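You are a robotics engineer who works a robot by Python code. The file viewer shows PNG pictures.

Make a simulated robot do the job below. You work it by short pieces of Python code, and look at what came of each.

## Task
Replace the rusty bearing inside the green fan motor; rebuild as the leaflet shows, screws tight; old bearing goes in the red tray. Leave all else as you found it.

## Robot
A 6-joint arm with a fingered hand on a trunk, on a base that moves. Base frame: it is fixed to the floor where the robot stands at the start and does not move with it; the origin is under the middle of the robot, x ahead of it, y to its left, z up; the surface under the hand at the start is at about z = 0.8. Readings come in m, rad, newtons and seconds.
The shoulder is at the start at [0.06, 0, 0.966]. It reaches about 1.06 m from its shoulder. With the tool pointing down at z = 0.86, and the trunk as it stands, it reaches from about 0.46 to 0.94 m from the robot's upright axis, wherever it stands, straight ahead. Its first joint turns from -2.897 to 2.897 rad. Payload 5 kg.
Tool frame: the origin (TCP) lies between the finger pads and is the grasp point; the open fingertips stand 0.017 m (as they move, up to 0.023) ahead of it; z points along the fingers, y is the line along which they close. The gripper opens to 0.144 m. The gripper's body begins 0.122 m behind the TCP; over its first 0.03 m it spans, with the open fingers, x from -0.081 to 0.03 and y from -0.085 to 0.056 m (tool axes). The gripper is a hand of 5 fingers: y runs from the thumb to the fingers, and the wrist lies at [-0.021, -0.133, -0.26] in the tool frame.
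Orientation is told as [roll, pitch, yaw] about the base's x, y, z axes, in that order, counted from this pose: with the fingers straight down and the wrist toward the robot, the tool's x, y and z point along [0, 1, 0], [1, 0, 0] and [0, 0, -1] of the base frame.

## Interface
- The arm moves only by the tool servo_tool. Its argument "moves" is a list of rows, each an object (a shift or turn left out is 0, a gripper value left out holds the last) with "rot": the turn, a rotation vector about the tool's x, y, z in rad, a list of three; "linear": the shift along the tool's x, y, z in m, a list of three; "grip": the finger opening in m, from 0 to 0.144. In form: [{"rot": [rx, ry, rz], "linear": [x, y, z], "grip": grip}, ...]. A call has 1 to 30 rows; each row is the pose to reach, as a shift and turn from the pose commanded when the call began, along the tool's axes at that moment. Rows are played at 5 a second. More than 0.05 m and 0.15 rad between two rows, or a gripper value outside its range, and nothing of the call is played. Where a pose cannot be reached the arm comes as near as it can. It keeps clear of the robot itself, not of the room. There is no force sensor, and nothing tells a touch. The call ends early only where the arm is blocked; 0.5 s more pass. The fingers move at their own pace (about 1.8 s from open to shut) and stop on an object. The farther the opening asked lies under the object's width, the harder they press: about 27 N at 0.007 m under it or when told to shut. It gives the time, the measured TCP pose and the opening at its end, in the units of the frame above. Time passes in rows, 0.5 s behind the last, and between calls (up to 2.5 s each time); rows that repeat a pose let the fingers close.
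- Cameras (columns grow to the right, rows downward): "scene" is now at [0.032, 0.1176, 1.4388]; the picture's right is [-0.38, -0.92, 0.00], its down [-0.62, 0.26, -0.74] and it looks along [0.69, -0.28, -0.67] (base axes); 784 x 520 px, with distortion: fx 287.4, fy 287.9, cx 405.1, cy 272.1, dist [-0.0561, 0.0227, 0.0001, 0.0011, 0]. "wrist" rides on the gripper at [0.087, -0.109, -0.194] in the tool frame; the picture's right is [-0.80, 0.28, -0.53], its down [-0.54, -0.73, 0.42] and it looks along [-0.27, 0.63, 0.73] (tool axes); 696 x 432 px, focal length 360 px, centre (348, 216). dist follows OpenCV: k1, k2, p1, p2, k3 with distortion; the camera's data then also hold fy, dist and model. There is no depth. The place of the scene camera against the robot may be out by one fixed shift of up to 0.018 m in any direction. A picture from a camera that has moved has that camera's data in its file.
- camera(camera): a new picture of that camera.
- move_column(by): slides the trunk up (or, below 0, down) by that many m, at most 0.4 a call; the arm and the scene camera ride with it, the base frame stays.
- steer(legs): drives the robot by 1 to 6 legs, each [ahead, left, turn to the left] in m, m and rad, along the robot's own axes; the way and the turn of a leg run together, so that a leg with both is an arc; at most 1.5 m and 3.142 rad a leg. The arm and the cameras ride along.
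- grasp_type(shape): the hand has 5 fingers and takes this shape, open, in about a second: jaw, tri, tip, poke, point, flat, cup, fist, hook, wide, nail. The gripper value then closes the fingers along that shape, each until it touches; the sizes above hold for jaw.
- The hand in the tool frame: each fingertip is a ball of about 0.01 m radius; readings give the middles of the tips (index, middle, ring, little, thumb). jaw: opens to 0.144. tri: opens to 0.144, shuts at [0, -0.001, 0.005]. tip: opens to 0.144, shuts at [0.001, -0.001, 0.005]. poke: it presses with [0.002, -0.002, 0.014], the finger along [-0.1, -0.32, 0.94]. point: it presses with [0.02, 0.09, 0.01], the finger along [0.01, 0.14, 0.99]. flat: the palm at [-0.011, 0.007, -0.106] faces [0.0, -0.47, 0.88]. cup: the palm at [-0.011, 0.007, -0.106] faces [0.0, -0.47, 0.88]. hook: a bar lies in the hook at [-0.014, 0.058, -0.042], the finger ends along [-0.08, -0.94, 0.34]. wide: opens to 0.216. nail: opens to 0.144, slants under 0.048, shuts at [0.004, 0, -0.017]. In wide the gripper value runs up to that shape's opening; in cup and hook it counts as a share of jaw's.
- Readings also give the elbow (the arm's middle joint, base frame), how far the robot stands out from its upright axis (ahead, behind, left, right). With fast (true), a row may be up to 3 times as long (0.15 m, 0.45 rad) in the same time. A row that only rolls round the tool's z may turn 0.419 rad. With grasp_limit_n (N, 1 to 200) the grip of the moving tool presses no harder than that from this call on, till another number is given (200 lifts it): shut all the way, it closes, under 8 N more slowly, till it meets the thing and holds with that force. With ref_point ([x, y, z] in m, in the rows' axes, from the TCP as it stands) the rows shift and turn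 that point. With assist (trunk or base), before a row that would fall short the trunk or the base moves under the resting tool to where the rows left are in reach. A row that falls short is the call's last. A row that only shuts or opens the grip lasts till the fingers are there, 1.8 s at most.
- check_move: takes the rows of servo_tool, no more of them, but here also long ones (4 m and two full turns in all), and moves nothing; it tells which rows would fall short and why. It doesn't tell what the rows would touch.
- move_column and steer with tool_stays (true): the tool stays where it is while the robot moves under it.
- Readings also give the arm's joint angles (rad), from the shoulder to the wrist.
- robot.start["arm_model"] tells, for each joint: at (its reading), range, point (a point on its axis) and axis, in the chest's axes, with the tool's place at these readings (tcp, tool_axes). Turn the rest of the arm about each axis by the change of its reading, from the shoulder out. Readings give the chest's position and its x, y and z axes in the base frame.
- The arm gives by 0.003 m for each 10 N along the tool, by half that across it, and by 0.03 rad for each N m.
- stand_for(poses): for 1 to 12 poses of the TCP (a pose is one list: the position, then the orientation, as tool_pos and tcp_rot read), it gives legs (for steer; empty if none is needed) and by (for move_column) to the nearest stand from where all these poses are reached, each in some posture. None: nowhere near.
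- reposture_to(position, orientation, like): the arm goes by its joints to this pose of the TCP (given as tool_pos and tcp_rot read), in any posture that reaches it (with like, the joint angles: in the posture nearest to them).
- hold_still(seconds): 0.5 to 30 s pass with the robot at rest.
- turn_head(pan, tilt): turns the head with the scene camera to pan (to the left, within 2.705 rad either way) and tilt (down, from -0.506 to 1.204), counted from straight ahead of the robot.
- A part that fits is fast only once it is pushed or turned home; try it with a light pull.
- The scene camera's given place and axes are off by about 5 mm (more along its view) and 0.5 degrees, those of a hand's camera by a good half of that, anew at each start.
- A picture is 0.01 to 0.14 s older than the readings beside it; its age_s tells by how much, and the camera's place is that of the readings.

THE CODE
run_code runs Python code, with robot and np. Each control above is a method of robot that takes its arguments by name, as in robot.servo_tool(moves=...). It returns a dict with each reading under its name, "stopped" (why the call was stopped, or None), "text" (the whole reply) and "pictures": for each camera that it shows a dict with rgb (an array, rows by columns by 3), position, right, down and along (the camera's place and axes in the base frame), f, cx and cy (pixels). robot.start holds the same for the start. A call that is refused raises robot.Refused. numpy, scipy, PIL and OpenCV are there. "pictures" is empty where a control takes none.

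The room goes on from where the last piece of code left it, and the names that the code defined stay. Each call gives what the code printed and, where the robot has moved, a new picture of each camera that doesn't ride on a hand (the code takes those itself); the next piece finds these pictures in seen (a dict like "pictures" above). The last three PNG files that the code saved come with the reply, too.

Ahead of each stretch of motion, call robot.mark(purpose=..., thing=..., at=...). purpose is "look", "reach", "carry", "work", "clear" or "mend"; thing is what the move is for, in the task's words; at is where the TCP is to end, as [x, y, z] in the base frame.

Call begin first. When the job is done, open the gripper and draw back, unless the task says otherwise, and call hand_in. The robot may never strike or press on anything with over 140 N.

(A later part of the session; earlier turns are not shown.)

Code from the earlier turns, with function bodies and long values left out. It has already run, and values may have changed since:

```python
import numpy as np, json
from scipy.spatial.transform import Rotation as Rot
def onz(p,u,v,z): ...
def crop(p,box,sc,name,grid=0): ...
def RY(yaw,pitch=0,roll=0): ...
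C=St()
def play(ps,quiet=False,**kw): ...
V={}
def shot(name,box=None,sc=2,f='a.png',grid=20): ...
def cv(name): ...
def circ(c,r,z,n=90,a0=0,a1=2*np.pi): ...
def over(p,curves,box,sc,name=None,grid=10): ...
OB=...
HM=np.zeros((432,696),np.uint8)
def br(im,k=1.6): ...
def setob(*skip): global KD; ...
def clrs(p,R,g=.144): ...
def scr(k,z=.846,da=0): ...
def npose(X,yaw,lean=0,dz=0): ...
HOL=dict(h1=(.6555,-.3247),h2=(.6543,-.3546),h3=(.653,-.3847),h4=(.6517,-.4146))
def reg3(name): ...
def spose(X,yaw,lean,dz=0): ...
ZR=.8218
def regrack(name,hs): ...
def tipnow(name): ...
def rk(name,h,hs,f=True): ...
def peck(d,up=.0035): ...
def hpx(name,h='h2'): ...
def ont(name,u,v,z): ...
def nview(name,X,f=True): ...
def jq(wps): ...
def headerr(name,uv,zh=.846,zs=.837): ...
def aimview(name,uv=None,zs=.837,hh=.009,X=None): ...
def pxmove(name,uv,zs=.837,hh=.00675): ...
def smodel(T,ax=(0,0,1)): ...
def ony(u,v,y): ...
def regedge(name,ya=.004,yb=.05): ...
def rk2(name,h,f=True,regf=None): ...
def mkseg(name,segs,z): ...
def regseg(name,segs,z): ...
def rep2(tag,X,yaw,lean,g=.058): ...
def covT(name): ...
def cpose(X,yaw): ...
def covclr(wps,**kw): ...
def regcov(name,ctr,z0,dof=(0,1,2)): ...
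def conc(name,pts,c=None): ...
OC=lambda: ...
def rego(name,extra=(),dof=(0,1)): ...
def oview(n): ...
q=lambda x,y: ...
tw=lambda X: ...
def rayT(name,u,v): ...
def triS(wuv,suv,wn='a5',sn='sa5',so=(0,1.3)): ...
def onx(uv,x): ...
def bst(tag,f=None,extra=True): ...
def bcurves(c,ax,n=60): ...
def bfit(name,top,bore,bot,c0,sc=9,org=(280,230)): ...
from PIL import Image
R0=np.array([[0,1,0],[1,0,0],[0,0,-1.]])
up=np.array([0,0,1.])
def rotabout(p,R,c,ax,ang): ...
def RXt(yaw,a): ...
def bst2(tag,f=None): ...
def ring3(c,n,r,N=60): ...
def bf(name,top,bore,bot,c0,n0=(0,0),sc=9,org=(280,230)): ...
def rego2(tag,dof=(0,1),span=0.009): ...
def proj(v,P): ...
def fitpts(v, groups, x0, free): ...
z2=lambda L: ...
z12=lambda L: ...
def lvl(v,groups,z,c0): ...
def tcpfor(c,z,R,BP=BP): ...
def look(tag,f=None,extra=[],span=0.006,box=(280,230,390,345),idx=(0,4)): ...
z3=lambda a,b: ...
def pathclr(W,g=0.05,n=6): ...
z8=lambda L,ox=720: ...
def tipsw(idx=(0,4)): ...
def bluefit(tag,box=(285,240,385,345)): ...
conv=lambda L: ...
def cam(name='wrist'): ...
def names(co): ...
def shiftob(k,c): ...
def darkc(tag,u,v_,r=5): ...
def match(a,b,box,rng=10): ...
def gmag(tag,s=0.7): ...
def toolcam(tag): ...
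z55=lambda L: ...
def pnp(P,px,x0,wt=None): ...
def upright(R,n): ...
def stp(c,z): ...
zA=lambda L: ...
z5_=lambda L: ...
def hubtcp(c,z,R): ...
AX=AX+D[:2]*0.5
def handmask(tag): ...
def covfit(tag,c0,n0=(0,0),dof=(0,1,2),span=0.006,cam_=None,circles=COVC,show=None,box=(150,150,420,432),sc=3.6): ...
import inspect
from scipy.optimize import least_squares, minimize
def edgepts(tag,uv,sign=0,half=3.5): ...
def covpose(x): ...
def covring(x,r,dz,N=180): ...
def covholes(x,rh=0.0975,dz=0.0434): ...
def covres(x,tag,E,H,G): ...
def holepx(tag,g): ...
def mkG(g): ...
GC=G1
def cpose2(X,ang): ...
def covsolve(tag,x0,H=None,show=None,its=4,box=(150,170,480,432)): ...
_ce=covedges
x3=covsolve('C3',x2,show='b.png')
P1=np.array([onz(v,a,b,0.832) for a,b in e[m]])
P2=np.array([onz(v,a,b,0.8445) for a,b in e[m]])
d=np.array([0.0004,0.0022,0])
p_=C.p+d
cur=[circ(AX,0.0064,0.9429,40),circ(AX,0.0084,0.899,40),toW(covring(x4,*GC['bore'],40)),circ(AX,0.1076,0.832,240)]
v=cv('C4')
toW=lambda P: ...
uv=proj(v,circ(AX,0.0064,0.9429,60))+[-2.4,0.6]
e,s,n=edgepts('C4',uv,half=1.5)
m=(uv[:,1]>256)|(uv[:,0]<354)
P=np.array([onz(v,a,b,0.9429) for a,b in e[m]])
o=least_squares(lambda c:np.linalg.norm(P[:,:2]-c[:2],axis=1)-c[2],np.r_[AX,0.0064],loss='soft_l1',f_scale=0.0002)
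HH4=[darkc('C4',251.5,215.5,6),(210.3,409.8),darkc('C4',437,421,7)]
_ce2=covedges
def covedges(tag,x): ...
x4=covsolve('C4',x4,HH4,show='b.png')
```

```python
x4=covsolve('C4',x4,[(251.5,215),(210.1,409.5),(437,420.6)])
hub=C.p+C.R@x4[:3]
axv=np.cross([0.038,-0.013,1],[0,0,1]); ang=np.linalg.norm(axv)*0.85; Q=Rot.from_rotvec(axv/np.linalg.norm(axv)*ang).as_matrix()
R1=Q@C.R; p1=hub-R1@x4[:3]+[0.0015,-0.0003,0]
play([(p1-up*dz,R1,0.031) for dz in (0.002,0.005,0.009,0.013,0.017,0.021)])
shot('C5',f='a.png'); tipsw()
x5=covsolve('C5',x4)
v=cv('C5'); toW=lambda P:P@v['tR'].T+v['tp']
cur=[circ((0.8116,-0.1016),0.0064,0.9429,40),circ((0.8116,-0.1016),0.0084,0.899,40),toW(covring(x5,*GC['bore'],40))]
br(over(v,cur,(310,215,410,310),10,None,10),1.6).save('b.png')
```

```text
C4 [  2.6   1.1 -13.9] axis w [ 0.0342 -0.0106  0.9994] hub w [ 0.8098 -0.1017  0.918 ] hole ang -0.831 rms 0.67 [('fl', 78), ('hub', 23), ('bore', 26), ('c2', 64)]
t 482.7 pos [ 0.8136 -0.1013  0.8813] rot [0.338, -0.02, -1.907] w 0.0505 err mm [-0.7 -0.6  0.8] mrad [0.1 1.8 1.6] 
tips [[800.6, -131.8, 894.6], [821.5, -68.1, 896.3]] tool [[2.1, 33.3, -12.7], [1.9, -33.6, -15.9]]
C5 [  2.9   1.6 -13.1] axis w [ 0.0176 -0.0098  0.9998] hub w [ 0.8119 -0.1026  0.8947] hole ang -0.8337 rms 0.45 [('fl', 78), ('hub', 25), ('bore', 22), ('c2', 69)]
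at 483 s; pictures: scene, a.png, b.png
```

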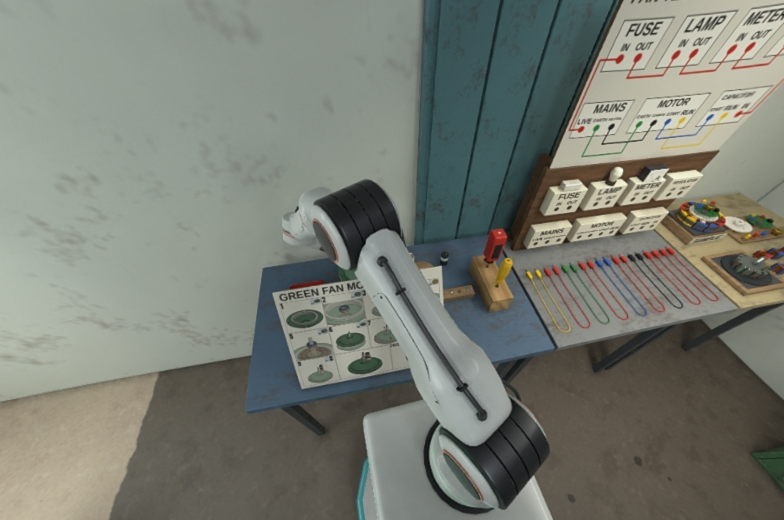

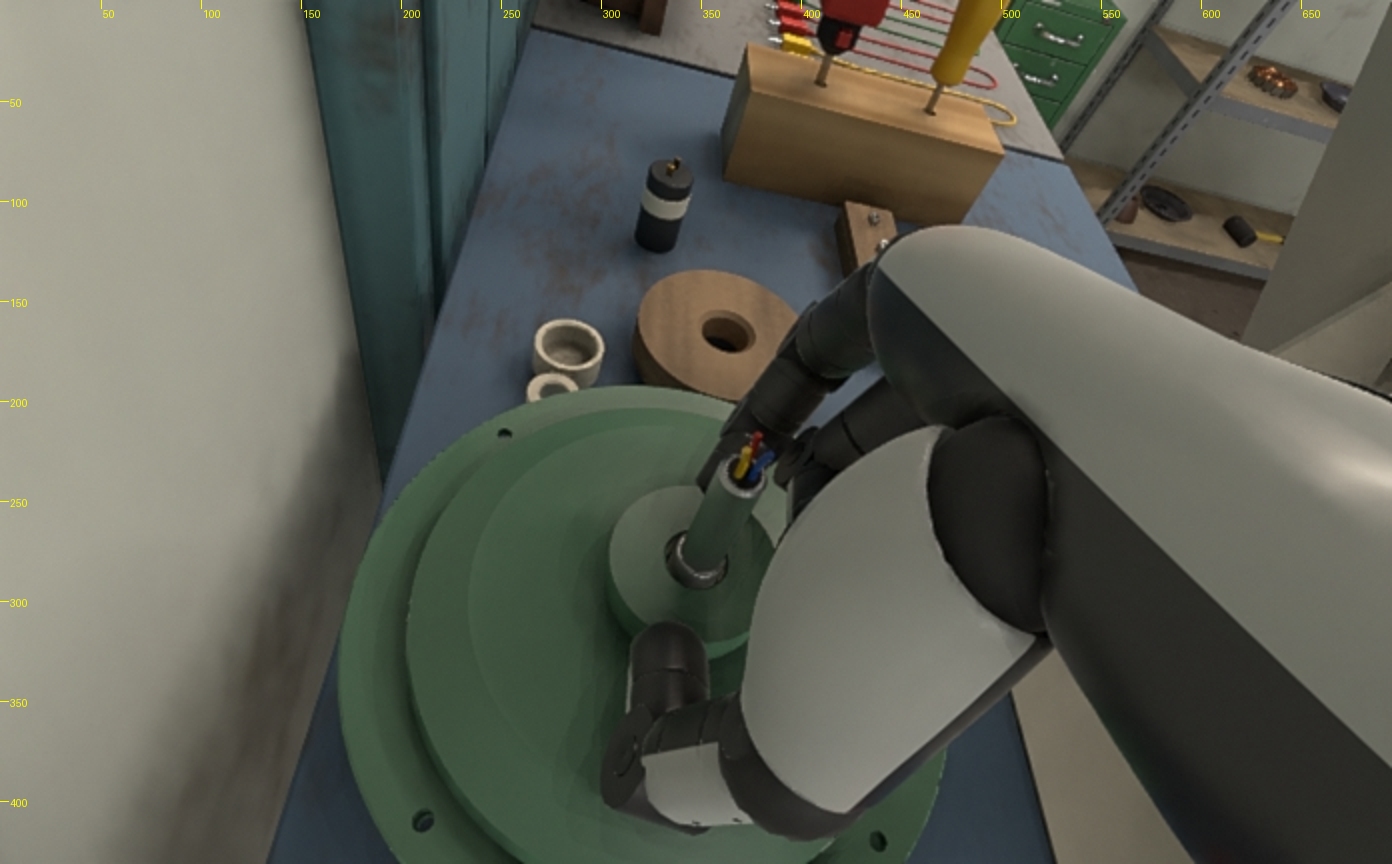

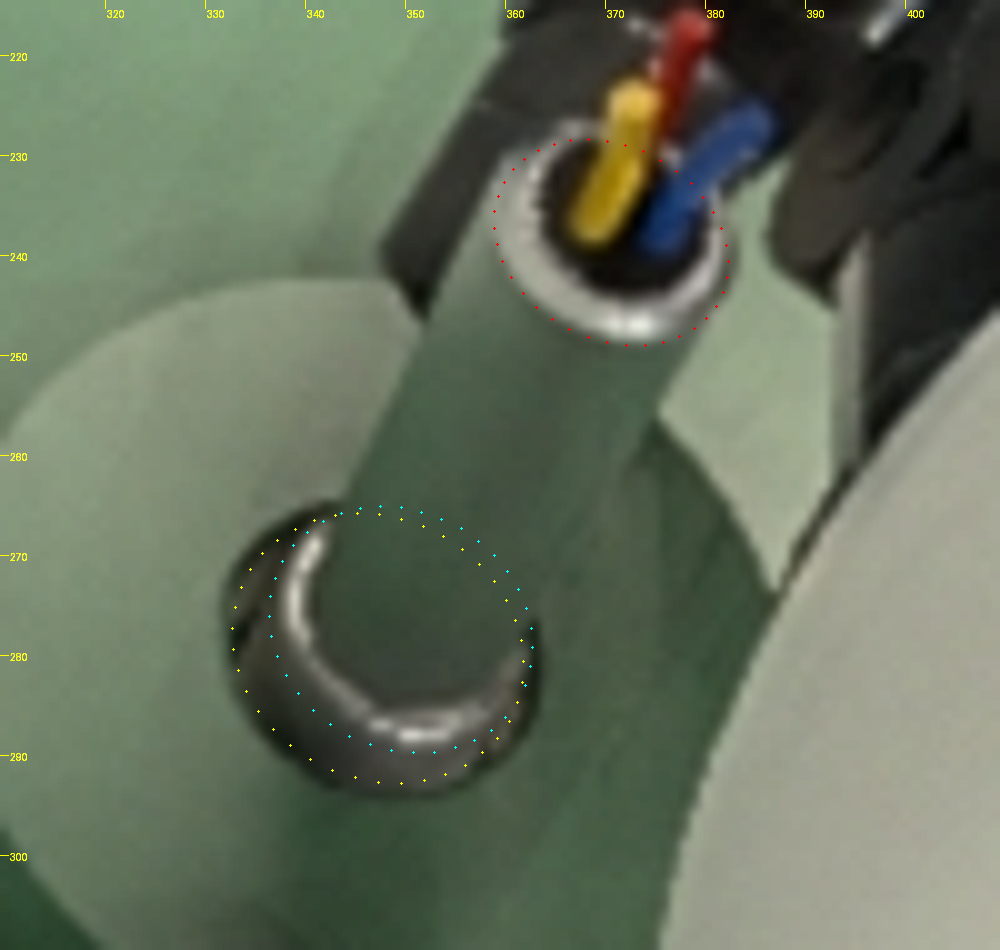

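```python
v=cv('C5'); A5=np.array([0.8116,-0.1016])
bh=lambda a0,c=A5,z=0.832:np.array([np.r_[c+0.0975*np.array([np.cos(a),np.sin(a)]),z] for a in a0+np.arange(4)*np.pi/2])
print(proj(v,bh(-0.83)).round(1))
# base hole angle from recent open-motor pictures
for t in ['A6','A7','A8','A9','B0','B1','B2']:
    vv=cv(t)
    try: D,s_=rego2(t,span=0.005)
    except Exception as ex: continue
    c=AX+D[:2];out=[]
    for k,q in enumerate(proj(vv,bh(-0.83,c))):
        if 10<q[0]<686 and 10<q[1]<422 and not HM[int(q[1]),int(q[0])]:
            u=darkc(t,*q,7)
            if np.isfinite(u[0]):
                X=onz(vv,*u,0.832)[:2]-c; out.append((k,round(np.hypot(*X),4),round((np.arctan2(X[1],X[0])-k*np.pi/2+np.pi)%(2*np.pi)-np.pi,3)))
    print(t,V[t]['cp'].round(3),c.round(4),out)
ring=np.vstack([circ(h,0.0025,0.832,24) for h in bh(-0.83)])
br(over(v,[ring],(195,395,228,428),20,None,5),2.5).save('c.png')
```

```text
[[250.1 230.7]
 [212.  416.7]
 [423.4 425.6]
 [404.2 252.3]]
A6 [ 0.8   -0.139  0.953] [ 0.8096 -0.1017] [(0, 0.0982, -0.855)]
A7 [ 0.8   -0.139  0.952] [ 0.8092 -0.1015] [(0, 0.0983, -0.859)]
A8 [ 0.808 -0.104  0.956] [ 0.8092 -0.1023] [(0, 0.098, -0.851), (1, 0.0969, -0.839)]
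A9 [ 0.808 -0.102  0.94 ] [ 0.8105 -0.1025] [(0, 0.0979, -0.853), (1, 0.0969, -0.839)]
B0 [ 0.808 -0.102  0.919] [ 0.8101 -0.1028] [(0, 0.0979, -0.854), (1, 0.0967, -0.838)]
B1 [ 0.809 -0.102  0.921] [ 0.81   -0.1033] [(0, 0.098, -0.858), (1, 0.0969, -0.835)]
B2 [ 0.809 -0.102  0.995] [ 0.81   -0.1022] [(0, 0.0979, -0.857), (1, 0.0965, -0.843)]
at 483 s; pictures: c.png
```

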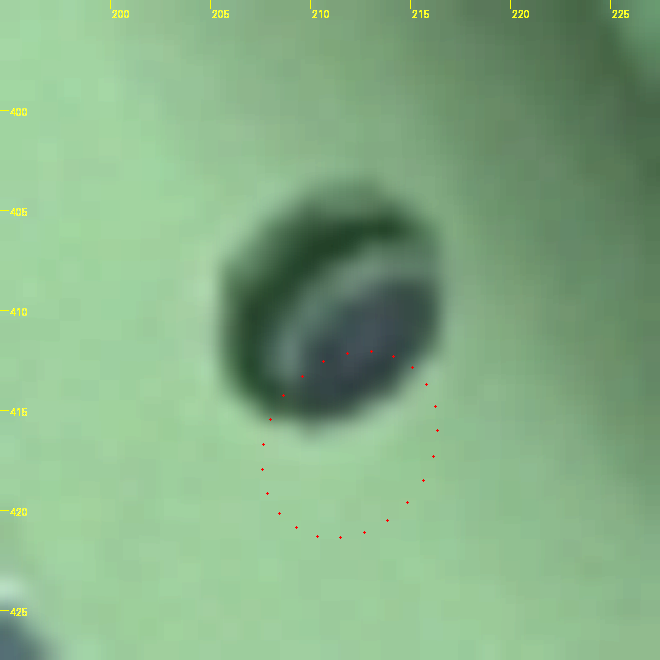

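```python
ims=[]
for t in ['A9','B0','B1','C5']:
    vv=cv(t); q=proj(vv,bh(-0.84,AX))[1]; print(t,q.round(1),vv['position'].round(3))
    u,w_=int(q[0]),int(q[1]); 
    ims.append(br(crop(vv,(u-14,w_-14,u+14,min(w_+14,432)),16,None,5),2.2))
W_=Image.new('RGB',(448*4,448))
for i,im in enumerate(ims): W_.paste(im,(i*448,0))
W_.save('c.png')
v=cv('C5'); toW=lambda P:P@v['tR'].T+v['tp']
print(toW(covholes(x5,*GC['h'])).round(4))
for u,w_ in [(209.3,413.5),(210,411),(212,409),(214.5,408.3)]: print(onz(v,u,w_,0.832).round(4),onz(v,u,w_,0.826).round(4))
```

```text
A9 [161.7 405.3] [ 0.927 -0.021  1.134]
B0 [165.4 404.3] [ 0.926 -0.022  1.115]
B1 [168.  404.6] [ 0.927 -0.022  1.116]
C5 [214.1 413.2] [0.866 0.002 1.092]
[[ 0.8767 -0.1743  0.8513]
 [ 0.739  -0.1677  0.8538]
 [ 0.7457 -0.03    0.855 ]
 [ 0.8834 -0.0366  0.8525]]
[ 0.8854 -0.0375  0.832 ] [ 0.8859 -0.0384  0.826 ]
[ 0.8853 -0.0389  0.832 ] [ 0.8857 -0.0398  0.826 ]
[ 0.8843 -0.04    0.832 ] [ 0.8847 -0.0409  0.826 ]
[ 0.8829 -0.0403  0.832 ] [ 0.8833 -0.0413  0.826 ]
at 483 s; pictures: c.png
```

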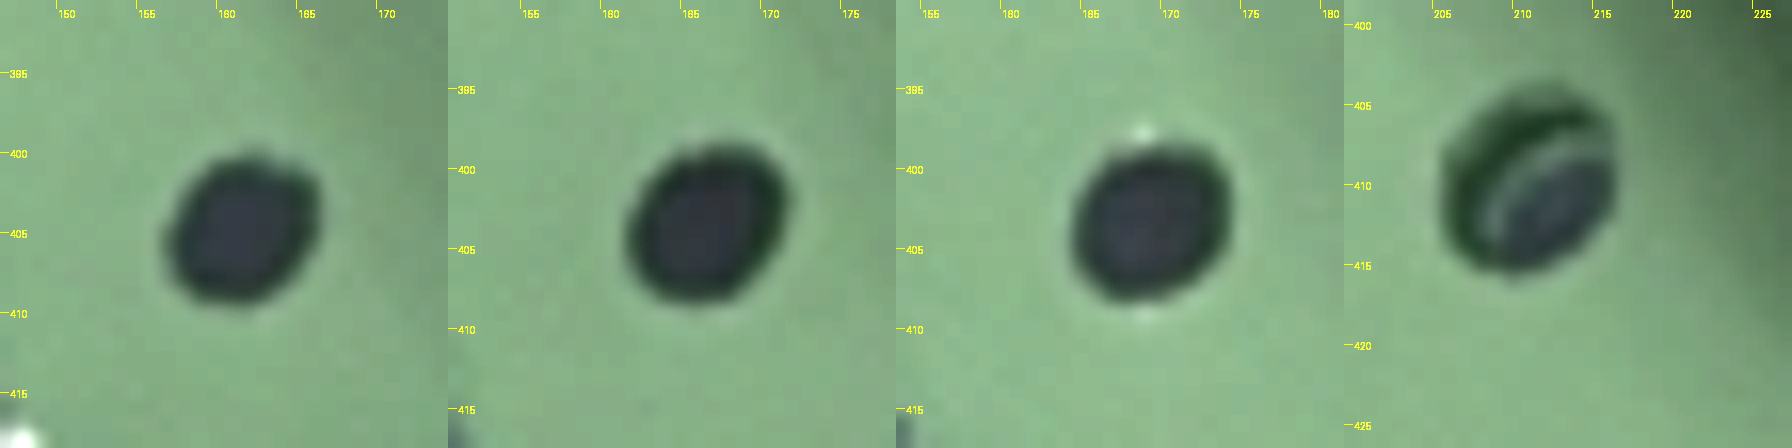

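```python
p1=C.p+[-0.0003,0.0003,0]
play([(p1-up*dz,C.R,0.031) for dz in (0.003,0.006,0.009,0.012,0.0145,0.017,0.0185)])
shot('C6',f='a.png'); tipsw()
x6=covsolve('C6',x5,show='b.png')
```

```text
t 484.3 pos [ 0.8142 -0.1007  0.8668] rot [0.339, -0.02, -1.907] w 0.0506 err mm [ 0.2 -0.3  4.8] mrad [-0.2  0.9  1.6] 
tips [[801.2, -131.2, 880.1], [822.1, -67.5, 881.8]] tool [[2.1, 33.3, -12.7], [1.9, -33.6, -15.9]]
C6 [  2.9   2.  -13. ] axis w [ 0.0026 -0.0048  1.    ] hub w [ 0.8112 -0.1032  0.88  ] hole ang -0.8338 rms 0.41 [('fl', 78), ('hub', 24), ('bore', 26), ('c2', 68)]
at 484 s; pictures: scene, a.png, b.png
```

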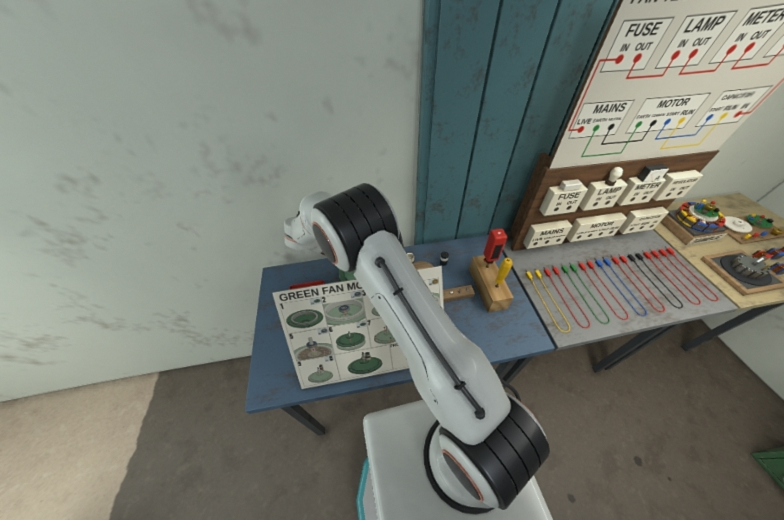

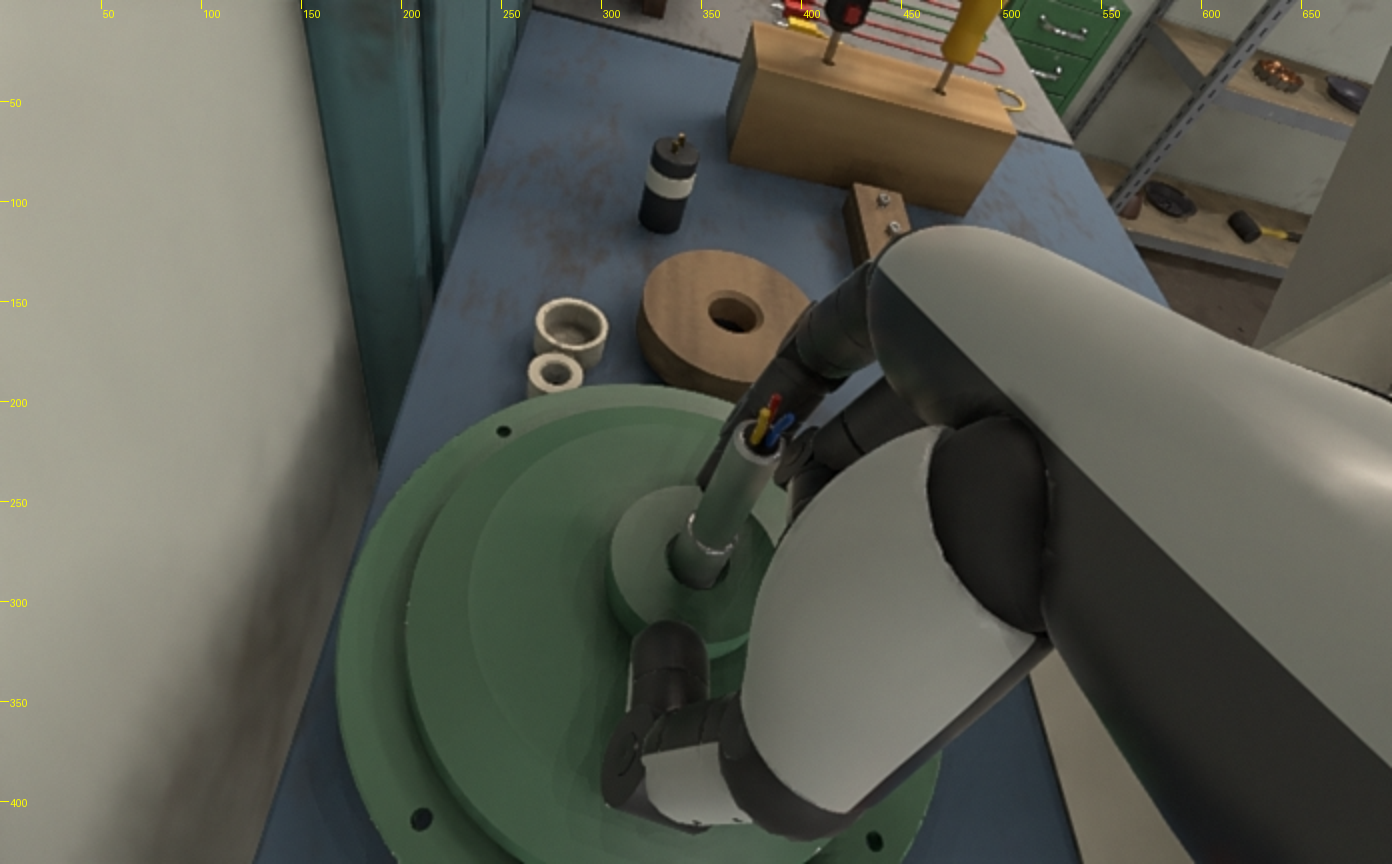

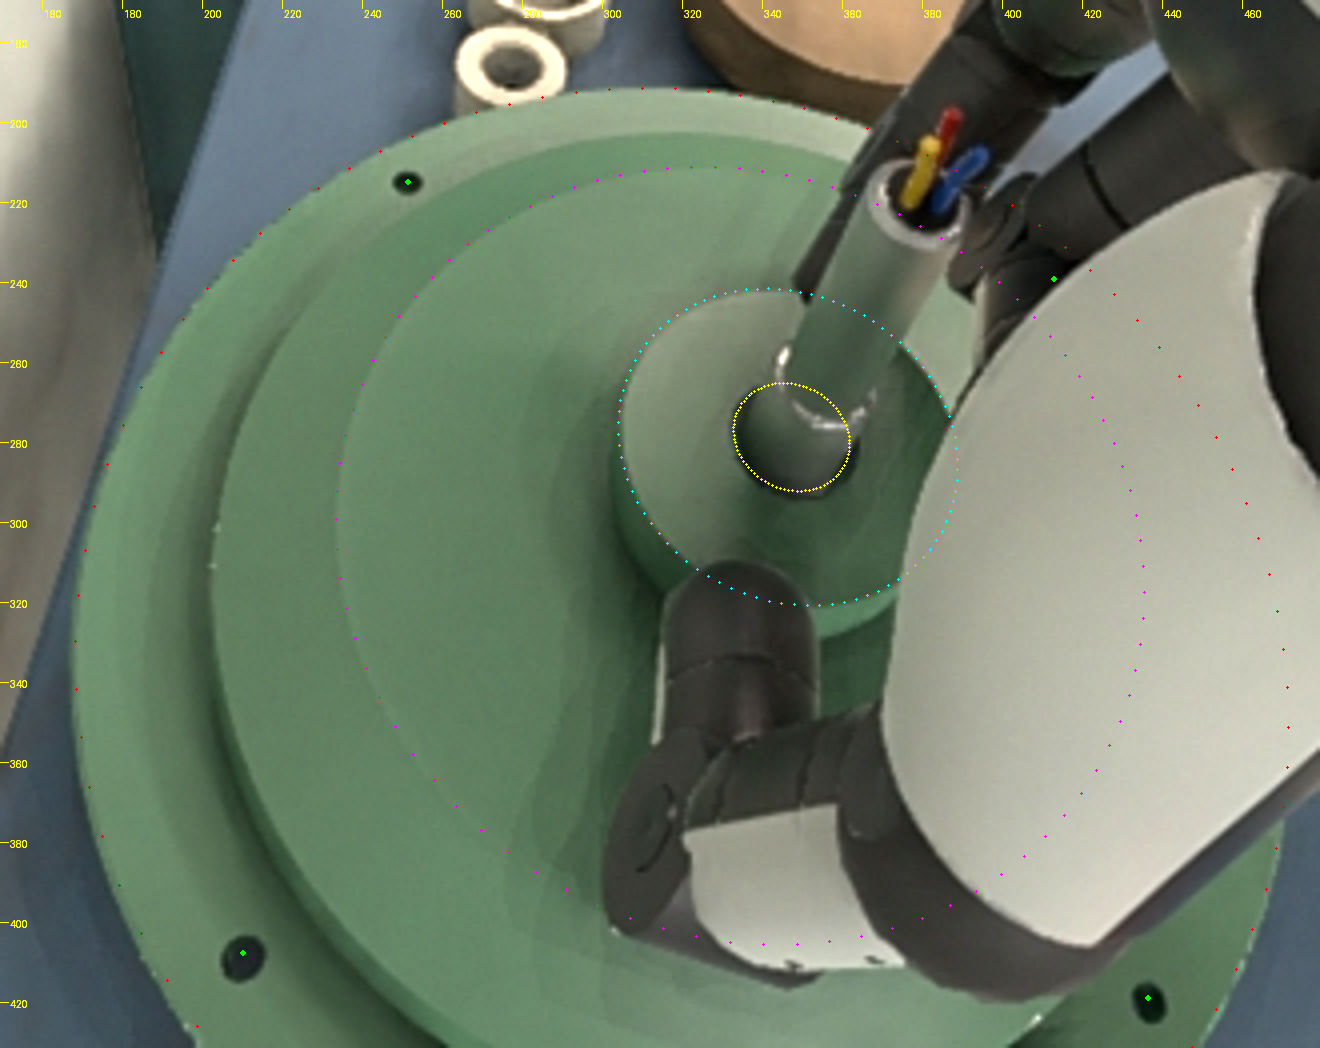

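```python
robot.mark(purpose='work',thing='top cover',at=(C.p-up*0.004).round(4).tolist())
p1=C.p.copy()
play([(p1-up*dz,C.R,0.031) for dz in (0.002,0.004,0.004)])
shot('C7',f=None); tipsw()
x7=covsolve('C7',x6,[darkc('C7',251.5,215,6),darkc('C7',210.5,409,8),darkc('C7',437,420,7)])
ims=[]
for t,pts in (('C7',[(251.5,215),(210.5,409),(437,420)]),('o3',[(249,203),(204,406),(424,420)])):
    for u,w_ in pts:
        u,w_=int(u),min(int(w_),418); ims.append(br(crop(V[t],(u-13,w_-13,u+13,w_+13),16,None,5),2.4))
W_=Image.new('RGB',(416*3,416*2))
for i,im in enumerate(ims): W_.paste(im,(i%3*416,i//3*416))
W_.save('c.png')
```

```text
t 485.0 pos [ 0.8138 -0.1013  0.8655] rot [0.339, -0.02, -1.907] w 0.0503 err mm [-0.2 -0.9  7.5] mrad [-0.2  0.9  1.6] 
tips [[799.4, -131.3, 879.9], [821.1, -69.5, 881.8]] tool [[1.1, 33.4, -14.2], [2.3, -32.1, -17.2]]
C7 [  2.8   1.8 -14.4] axis w [-0.0032 -0.0026  1.    ] hub w [ 0.8114 -0.1024  0.8802] hole ang -0.8317 rms 0.58 [('fl', 78), ('hub', 23), ('bore', 26), ('c2', 65)]
at 485 s; pictures: scene, c.png
```

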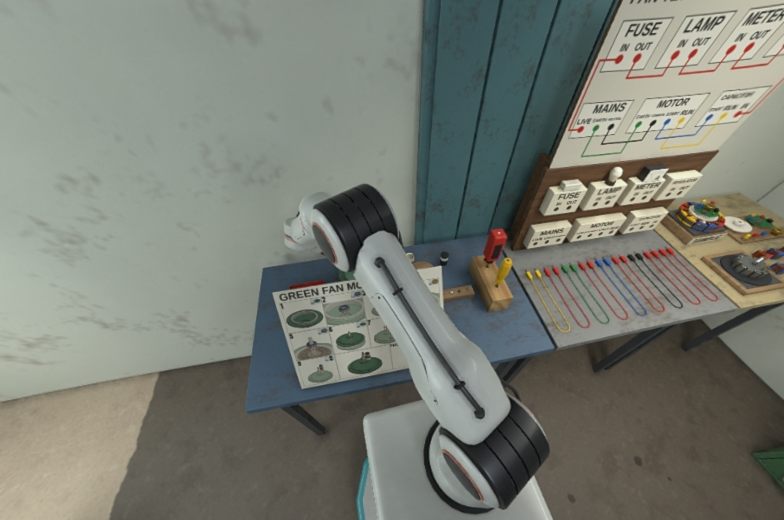

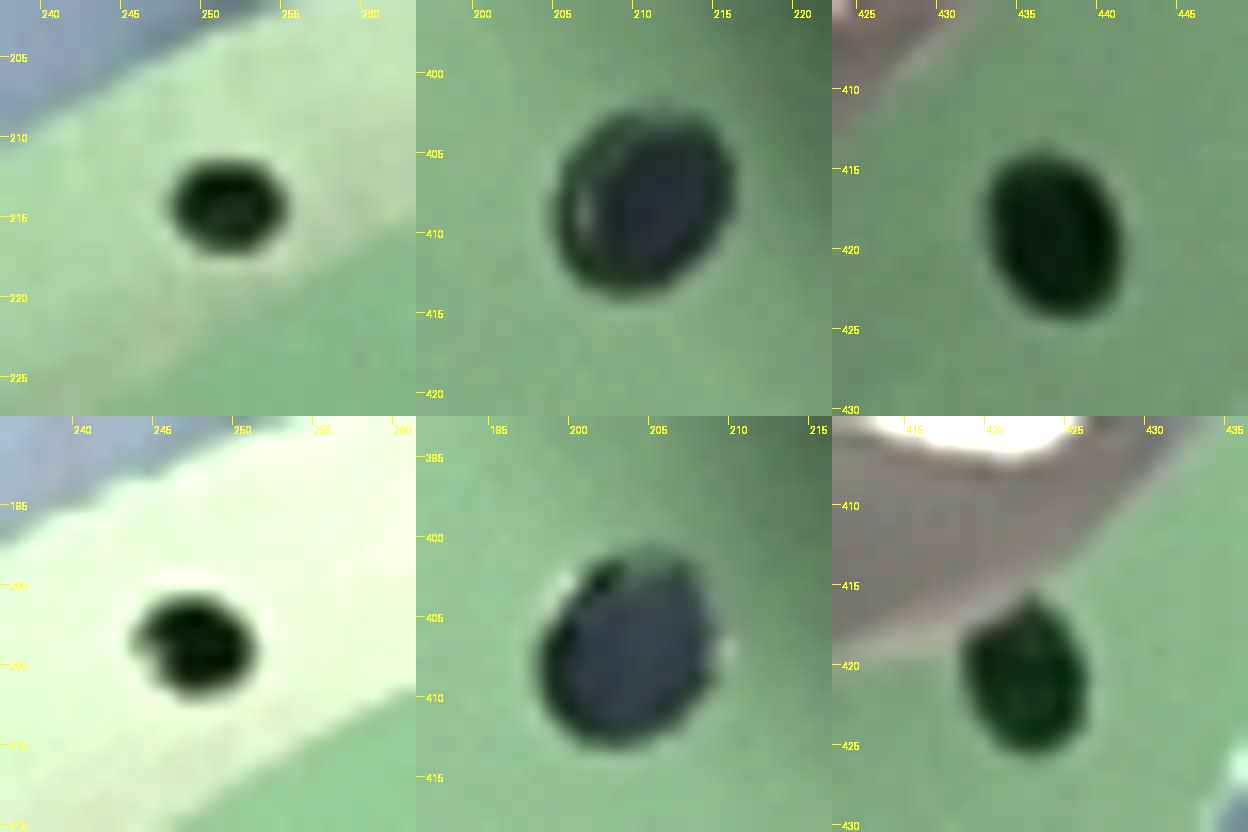

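```python
for k,p in V.items():
    if 'cp' in p and k[0] in 'efghijklmn':
        e=Rot.from_matrix(p['cR']@R0.T).as_euler('xyz'); yaw=e[2]; Rl=RY(yaw).T@p['cR']
        print(k,p['cp'].round(4),'yaw %.2f'%yaw,'rv',Rot.from_matrix(Rl).as_rotvec().round(2),'w',p['w'],'err',((p['mp']-p['cp'])*1000).round(1))
```

```text
m1 [ 0.74 -0.18  1.12] yaw -0.04 rv [ 0.  0. -0.] w 0.0694 err [ 0.8  0.6 -0.7]
m2 [ 0.799 -0.126  0.995] yaw -0.04 rv [ 0.  0. -0.] w 0.0593 err [ 0.4 -0.2  0.9]
h0 [ 0.8013 -0.0951  0.965 ] yaw 0.22 rv [0. 0. 0.] w 0.041 err [0.1 0.4 0.1]
h1 [ 0.8013 -0.0951  0.915 ] yaw 0.22 rv [0. 0. 0.] w 0.041 err [0.  0.5 1. ]
h2 [ 0.8013 -0.0951  0.915 ] yaw 0.22 rv [0. 0. 0.] w 0.0139 err [0.  0.5 0.9]
h3 [ 0.8013 -0.0951  0.935 ] yaw 0.22 rv [0. 0. 0.] w 0.012 err [-0.8  0.2  0.7]
h4 [ 0.8013 -0.0951  0.987 ] yaw 0.22 rv [0. 0. 0.] w 0.0121 err [ 0.1 -1.1 -0.3]
h5 [ 0.858 -0.228  0.832] yaw 0.15 rv [ 0.  0. -0.] w 0.0126 err [-0.8  1.5  2.2]
h6 [ 0.858 -0.228  0.817] yaw 0.15 rv [ 0.  0. -0.] w 0.0126 err [0.9 1.1 0.6]
h7 [ 0.858  -0.228   0.8155] yaw 0.15 rv [ 0.  0. -0.] w 0.0126 err [1.3 0.8 1.3]
h8 [ 0.858  -0.228   0.8155] yaw 0.15 rv [ 0.  0. -0.] w 0.0482 err [1.1 0.9 0.8]
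h9 [ 0.858  -0.228   0.8655] yaw 0.15 rv [ 0.  0. -0.] w 0.0386 err [ 1.9 -0.7 -0.1]
k0 [ 0.815 -0.13   1.   ] yaw 0.15 rv [-0.  0. -0.] w 0.1386 err [ 0.7 -0.1  1.4]
k1 [ 0.8    -0.0961  0.9025] yaw 0.40 rv [0. 0. 0.] w 0.0718 err [ 0.6 -0.   2.2]
k2 [ 0.7998 -0.0956  0.8805] yaw 0.40 rv [0. 0. 0.] w 0.0645 err [ 0.8 -0.   2.6]
k3 [ 0.7998 -0.0956  0.8821] yaw 0.40 rv [0. 0. 0.] w 0.0456 err [1.6 0.3 0.8]
k4 [ 0.7998 -0.0956  0.8901] yaw 0.40 rv [0. 0. 0.] w 0.0335 err [ 0.8 -2.3  4.5]
k5 [ 0.7991 -0.0959  0.8775] yaw 0.40 rv [0. 0. 0.] w 0.0639 err [ 2.7 -0.7  4.4]
k6 [ 0.7991 -0.0959  0.8785] yaw 0.40 rv [0. 0. 0.] w 0.0473 err [2.9 0.2 5.3]
k70 [ 0.7991 -0.0959  0.8815] yaw 0.40 rv [0. 0. 0.] w 0.0412 err [2.6 0.7 3.3]
k8 [ 0.7991 -0.0959  0.8815] yaw 0.40 rv [0. 0. 0.] w 0.0391 err [2.6 0.5 3.5]
k90 [ 0.7991 -0.0959  0.8835] yaw 0.40 rv [0. 0. 0.] w 0.0389 err [2.6 0.6 1.7]
k91 [ 0.7991 -0.0959  0.8855] yaw 0.40 rv [0. 0. 0.] w 0.0292 err [ 2.4 -1.1 10.5]
ka0 [ 0.7996 -0.0957  0.8805] yaw 0.40 rv [0. 0. 0.] w 0.0619 err [0.5 0.2 1.4]
ka1 [ 0.7996 -0.0957  0.8805] yaw 0.40 rv [0. 0. 0.] w 0.045 err [3.1 0.5 3.8]
ka2 [ 0.7996 -0.0957  0.8805] yaw 0.40 rv [0. 0. 0.] w 0.0435 err [2.7 1.  4.5]
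kb0 [ 0.7996 -0.0957  0.8835] yaw 0.40 rv [0. 0. 0.] w 0.0392 err [ 1.3 -0.4  9.2]
kc0 [ 0.8014 -0.0953  0.8812] yaw 0.40 rv [0. 0. 0.] w 0.0614 err [-1.2  1.1  1.8]
kc1 [ 0.8014 -0.0953  0.8812] yaw 0.40 rv [0. 0. 0.] w 0.0383 err [ 0.6  0.3 14.7]
kc2 [ 0.8014 -0.0953  0.8812] yaw 0.40 rv [0. 0. 0.] w 0.0358 err [ 0.7 -0.  14.5]
kd0 [ 0.8006 -0.0956  0.8825] yaw 0.40 rv [0. 0. 0.] w 0.0603 err [-0.3  0.5  1.8]
kd1 [ 0.8006 -0.0956  0.8825] yaw 0.40 rv [0. 0. 0.] w 0.0578 err [-0.3  0.5  1.9]
kd2 [ 0.8006 -0.0956  0.8825] yaw 0.40 rv [0. 0. 0.] w 0.0545 err [-0.2  0.5  2. ]
kd3 [ 0.8006 -0.0956  0.8825] yaw 0.40 rv [0. 0. 0.] w 0.0477 err [-0.4  0.5  2.3]
ke0 [ 0.8006 -0.0956  0.8845] yaw 0.40 rv [0. 0. 0.] w 0.0512 err [-1.  -0.3  1. ]
ke1 [ 0.8006 -0.0956  0.886 ] yaw 0.40 rv [0. 0. 0.] w 0.0502 err [ 0.1 -0.5  0.6]
ke2 [ 0.8006 -0.0956  0.8875] yaw 0.40 rv [0. 0. 0.] w 0.0502 err [0.5 1.5 1.5]
n0 [ 0.8006 -0.0956  0.898 ] yaw 0.40 rv [0. 0. 0.] w 0.0705 err [-0.4  1.3  1.4]
n0b [ 0.8006 -0.0956  0.898 ] yaw 0.40 rv [0. 0. 0.] w 0.0705 err [-0.4  1.3  1.4]
n1 [ 0.8006 -0.0956  0.898 ] yaw 0.40 rv [0. 0. 0.] w 0.0712 err [-0.3  1.1  1.3]
n2 [ 0.8006 -0.0956  0.898 ] yaw 0.40 rv [0. 0. 0.] w 0.0985 err [-0.3  1.1  1.3]
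n3 [ 0.8016 -0.0983  0.8807] yaw 0.40 rv [-0.   0.2 -0. ] w 0.078 err [ 0.4 -0.3  2.3]
n4 [ 0.8004 -0.097   0.8797] yaw 0.40 rv [-0.   0.2 -0. ] w 0.0712 err [ 0.4 -1.9  3.5]
n5 [ 0.8004 -0.097   0.8797] yaw 0.40 rv [-0.   0.2 -0. ] w 0.0695 err [ 0.4 -1.6  3.2]
n6 [ 0.8004 -0.097   0.8887] yaw 0.40 rv [-0.   0.2 -0. ] w 0.0689 err [ 0.3 -1.6  2.3]
n7 [ 0.8004 -0.097   0.8967] yaw 0.40 rv [-0.   0.2 -0. ] w 0.0658 err [ 1.4 -1.9  1.5]
n8 [ 0.8004 -0.097   0.8967] yaw 0.40 rv [-0.   0.2 -0. ] w 0.0434 err [ 1.3 -2.1  1.4]
n9 [ 0.8004 -0.097   0.8967] yaw 0.40 rv [-0.   0.2 -0. ] w 0.0555 err [ 1.3 -2.1  1.4]
n10 [ 0.7996 -0.0926  0.8665] yaw 0.40 rv [ 0.   0.2 -0. ] w 0.0582 err [0.7 0.2 5.6]
n11 [ 0.7996 -0.0926  0.8665] yaw 0.40 rv [ 0.   0.2 -0. ] w 0.0516 err [0.5 1.8 2.8]
n12 [ 0.7996 -0.0926  0.8715] yaw 0.40 rv [ 0.   0.2 -0. ] w 0.0393 err [ 0.4 -0.   3.4]
e0 [ 0.8791 -0.028   0.8472] yaw -0.81 rv [-0.   -0.04 -0.  ] w 0.0196 err [ 2.7 -1.2  0.3]
e1 [ 0.8775 -0.0279  0.8336] yaw -0.81 rv [-0.   -0.04 -0.  ] w 0.0199 err [0.3 0.  1.8]
e2 [ 0.8781 -0.0288  0.8315] yaw -0.81 rv [-0.   -0.04 -0.  ] w 0.0171 err [ 0.3 -0.6  1.3]
e3 [ 0.8781 -0.0288  0.8315] yaw -0.81 rv [-0.   -0.04 -0.  ] w 0.0093 err [ 0.2 -0.6  1.4]
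e4 [ 0.8781 -0.0288  0.8315] yaw -0.81 rv [-0.   -0.04 -0.  ] w 0.0084 err [ 0.1 -0.6  1.4]
e5 [ 0.8781 -0.0288  0.8575] yaw -0.81 rv [-0.   -0.04 -0.  ] w 0.0026 err [-0.1 -0.5  1.1]
e6 [ 0.8781 -0.0288  0.8575] yaw -0.81 rv [-0.   -0.04 -0.  ] w 0.0026 err [-0.1 -0.5  1.1]
f0 [ 0.6578 -0.3293  0.839 ] yaw 0.66 rv [ 0.   -0.02 -0.  ] w 0.0011 err [ 0.4 -0.8  2.2]
f1 [ 0.6586 -0.3292  0.8282] yaw 0.66 rv [ 0.   -0.09  0.  ] w 0.0011 err [-1.1 -0.8  1.9]
f2 [ 0.6602 -0.3285  0.8257] yaw 0.66 rv [ 0.   -0.09  0.  ] w 0.0011 err [-0.1 -1.7  2.6]
f3 [ 0.6597 -0.3289  0.8192] yaw 0.66 rv [ 0.   -0.09  0.  ] w 0.0016 err [-0.1  0.6  0.1]
f4 [ 0.6589 -0.3293  0.8492] yaw 0.66 rv [ 0.   -0.09  0.  ] w 0.0191 err [-0.5  0.4 -0.6]
g0 [ 0.7376 -0.1622  0.8477] yaw -0.81 rv [-0.   -0.14  0.  ] w 0.0192 err [-2.6 -0.   0.8]
g1 [ 0.7378 -0.1614  0.8354] yaw -0.81 rv [-0.   -0.14  0.  ] w 0.0193 err [-0.2 -0.4  2. ]
g2 [ 0.7359 -0.1633  0.8324] yaw -0.81 rv [-0.   -0.14  0.  ] w 0.0161 err [-0.3  0.2  1.7]
g3 [ 0.7359 -0.1633  0.8324] yaw -0.81 rv [-0.   -0.14  0.  ] w 0.0044 err [1.  0.1 3.9]
g4 [ 0.7359 -0.1633  0.8584] yaw -0.81 rv [-0.   -0.14  0.  ] w 0.002 err [-0.6  0.3  2. ]
i0 [ 0.6572 -0.3895  0.8373] yaw 0.42 rv [-0.   -0.16 -0.  ] w 0.0021 err [ 1.3 -0.4  1.5]
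i1 [ 0.6564 -0.3892  0.8289] yaw 0.42 rv [-0.   -0.16 -0.  ] w 0.0021 err [ 0.8 -0.1  2.1]
i2 [ 0.6569 -0.3892  0.8189] yaw 0.42 rv [-0.   -0.16 -0.  ] w 0.0021 err [0.9 0.1 1.1]
i3 [ 0.6569 -0.39    0.8489] yaw 0.42 rv [-0.   -0.16 -0.  ] w 0.0199 err [ 1.5 -0.7  0.1]
j0 [ 0.741  -0.0169  0.8473] yaw -2.38 rv [ 0.   -0.06  0.  ] w 0.0199 err [-1.1 -1.   0.7]
j1 [ 0.7406 -0.0159  0.8347] yaw -2.38 rv [ 0.   -0.06  0.  ] w 0.0201 err [ 0.7 -0.5  0.5]
j3 [ 0.7405 -0.0164  0.8324] yaw -2.38 rv [ 0.   -0.06  0.  ] w 0.0063 err [-0.1 -0.2  1.8]
j4 [ 0.7405 -0.0164  0.8584] yaw -2.38 rv [ 0.   -0.06  0.  ] w 0.0024 err [-0.9 -0.4  0.8]
l0 [ 0.6513 -0.4086  0.8374] yaw -3.02 rv [-0.   -0.06  0.  ] w 0.0018 err [-1.1  1.7  0.6]
l1 [ 0.6524 -0.4095  0.8273] yaw -3.02 rv [-0.   -0.06  0.  ] w 0.0018 err [0.8 1.6 1.6]
l2 [ 0.6519 -0.4096  0.8188] yaw -3.02 rv [-0.   -0.06  0.  ] w 0.0016 err [0.1 0.2 1.5]
l3 [ 0.6514 -0.409   0.8478] yaw -3.02 rv [-0.   -0.06  0.  ] w 0.0195 err [-0.8 -0.   1.2]
at 485 s; pictures: none, as the robot has not moved
```

```python
edgepx=edgepts
def _fix():
    import re
    src=inspect.getsource(_ce).replace('edgepts','edgepx').replace('def covedges','def _ce'); exec(src,globals())
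_fix()
def edgepts(name,A,B,n=14,half=3):
    p=cv(name);uv=proj(p,A+(B-A)*np.linspace(0,1,n)[:,None]);return edgepx(name,uv,half=half)[0]
names=['e0','e1','e2','e3','e5','j0','j1','j3','l0','l1','l2','l3','f0','f1','f2','f3']
W_=Image.new('RGB',(4*420,4*420))
from PIL import ImageDraw
for i,n in enumerate(names):
    im=br(crop(V[n],(300,250,370,320),6,None,10),1.7); ImageDraw.Draw(im).text((200,400),n,fill=(255,0,0)); W_.paste(im,(i%4*420,i//4*420))
W_.save('b.png')
```

```text
at 485 s; pictures: b.png
```

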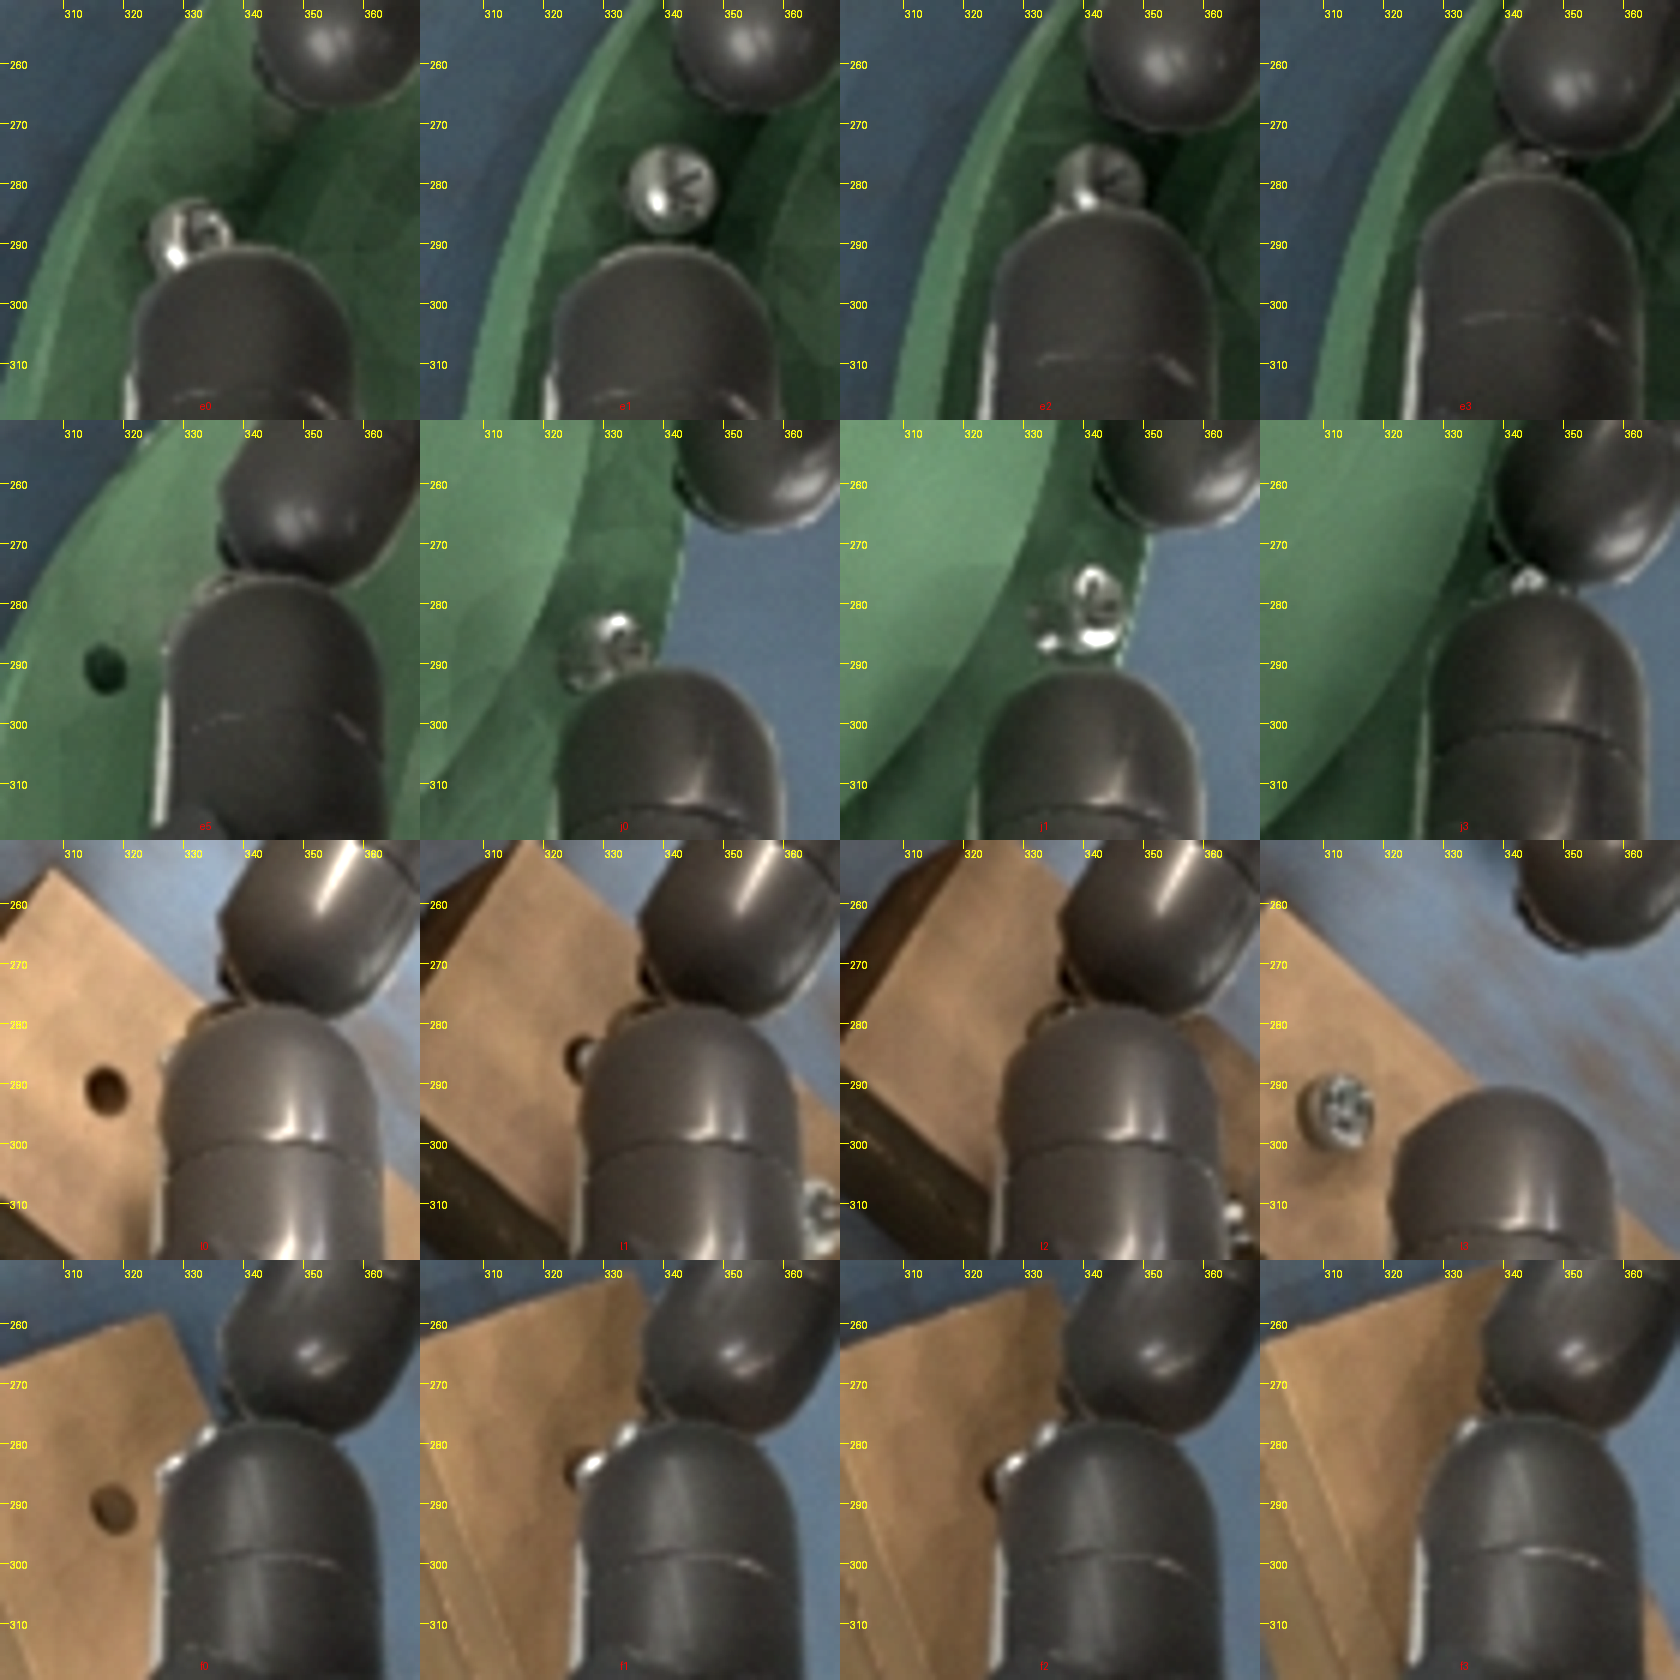

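```python
print({k:(v.min(0).round(3).tolist(),v.max(0).round(3).tolist()) for k,v in OB.items()})
AX=np.array([0.8113,-0.1025]); AH=-0.833
SA={'FR':AH,'FL':AH+np.pi/2,'NL':AH+np.pi,'NR':AH-np.pi/2}
t_=np.linspace(0,2*np.pi,60)
OB['shaft']=np.vstack([circ(AX,0.0064,z,8) for z in np.arange(0.88,0.958,0.006)])
OB['dome']=np.vstack([circ(AX,r,z,120) for r,z in((0.0862,0.84),(0.0862,0.8486),(0.077,0.8544),(0.068,0.8602),(0.05,0.866),(0.0272,0.8804))])
setob('coverP','stator','rotor','rack','dome')
fmt=lambda d,t=0.05:{k:round(x,3) for k,x in d.items() if x<t}
for h in ['h4','h3','h2','h1']:
    for yaw,lean in [(-3.02,.06),(-2.7,.06),(-2.38,.06),(-2.2,.06),(0.66,0.02),(0.66,.09)]:
        p_,R_=npose(np.r_[HOL[h],ZR],yaw,lean); print(h,yaw,lean,fmt(clrs(p_,R_,0.02)))
for k,yaw,lean in [('NL',-2.38,.06),('NL',-2.38,.0),('NR',-.81,.14),('NR',-.81,.06),('FL',-.81,.04),('FL',-.81,0),('FR',.74,.13),('FR',.74,.05)]:
    p_,R_=npose(scr(k,0.84),yaw,lean); print(k,yaw,lean,fmt(clrs(p_,R_,0.02)))
```

```text
{'leaf': ([0.436, -0.268, 0.795], [0.601, 0.158, 1.07]), 'red': ([0.679, -0.517, 0.905], [0.719, -0.479, 1.025]), 'yel': ([0.601, -0.511, 0.885], [0.63, -0.481, 0.985]), 'block': ([0.561, -0.534, 0.81], [0.753, -0.457, 0.869]), 'wall': ([0.923, -0.605, 0.8], [0.993, 0.34, 1.34]), 'shaft': ([0.803, -0.11, 0.88], [0.817, -0.096, 0.95]), 'cap': ([0.79, -0.394, 0.81], [0.817, -0.366, 0.85]), 'coverP': ([0.336, -0.609, 0.805], [0.551, -0.394, 0.847]), 'rack': ([0.631, -0.435, 0.822], [0.677, -0.307, 0.822]), 'stator': ([0.701, -0.349, 0.846], [0.833, -0.218, 0.96]), 'rotor': ([0.702, -0.211, 0.83], [0.918, 0.004, 0.844])}
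h4 -3.02 0.06 {'red': 0.036, 'yel': 0.028, 'block': 0.02}
h4 -2.7 0.06 {'red': 0.038, 'yel': 0.019, 'block': 0.008}
h4 -2.38 0.06 {'red': 0.033, 'yel': 0.012, 'block': -0.001}
h4 -2.2 0.06 {'red': 0.026, 'yel': 0.011, 'block': -0.004}
h4 0.66 0.02 {'red': -0.009, 'yel': -0.018, 'block': 0.003}
h4 0.66 0.09 {'red': 0.0, 'yel': -0.017, 'block': 0.005}
h3 -3.02 0.06 {'red': 0.04, 'block': 0.049}
h3 -2.7 0.06 {'yel': 0.048, 'block': 0.036}
h3 -2.38 0.06 {'yel': 0.042, 'block': 0.026}
h3 -2.2 0.06 {'red': 0.046, 'yel': 0.039, 'block': 0.022}
h3 0.66 0.02 {'red': 0.016, 'yel': 0.001, 'block': 0.018}
h3 0.66 0.09 {'red': 0.027, 'yel': 0.007, 'block': 0.023}
h2 -3.02 0.06 {}
h2 -2.7 0.06 {}
h2 -2.38 0.06 {}
h2 -2.2 0.06 {}
h2 0.66 0.02 {'red': 0.042, 'yel': 0.027, 'block': 0.046}
h2 0.66 0.09 {'yel': 0.037}
h1 -3.02 0.06 {}
h1 -2.7 0.06 {}
h1 -2.38 0.06 {}
h1 -2.2 0.06 {}
h1 0.66 0.02 {'leaf': 0.045}
h1 0.66 0.09 {'leaf': 0.039}
NL -2.38 0.06 {}
NL -2.38 0.0 {}
NR -0.81 0.14 {'leaf': 0.017}
NR -0.81 0.06 {'leaf': 0.004}
FL -0.81 0.04 {'wall': 0.038, 'shaft': 0.014}
FL -0.81 0 {'wall': 0.041, 'shaft': 0.012}
FR 0.74 0.13 {'wall': 0.012}
FR 0.74 0.05 {'wall': 0.007}
at 485 s; pictures: none, as the robot has not moved
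```

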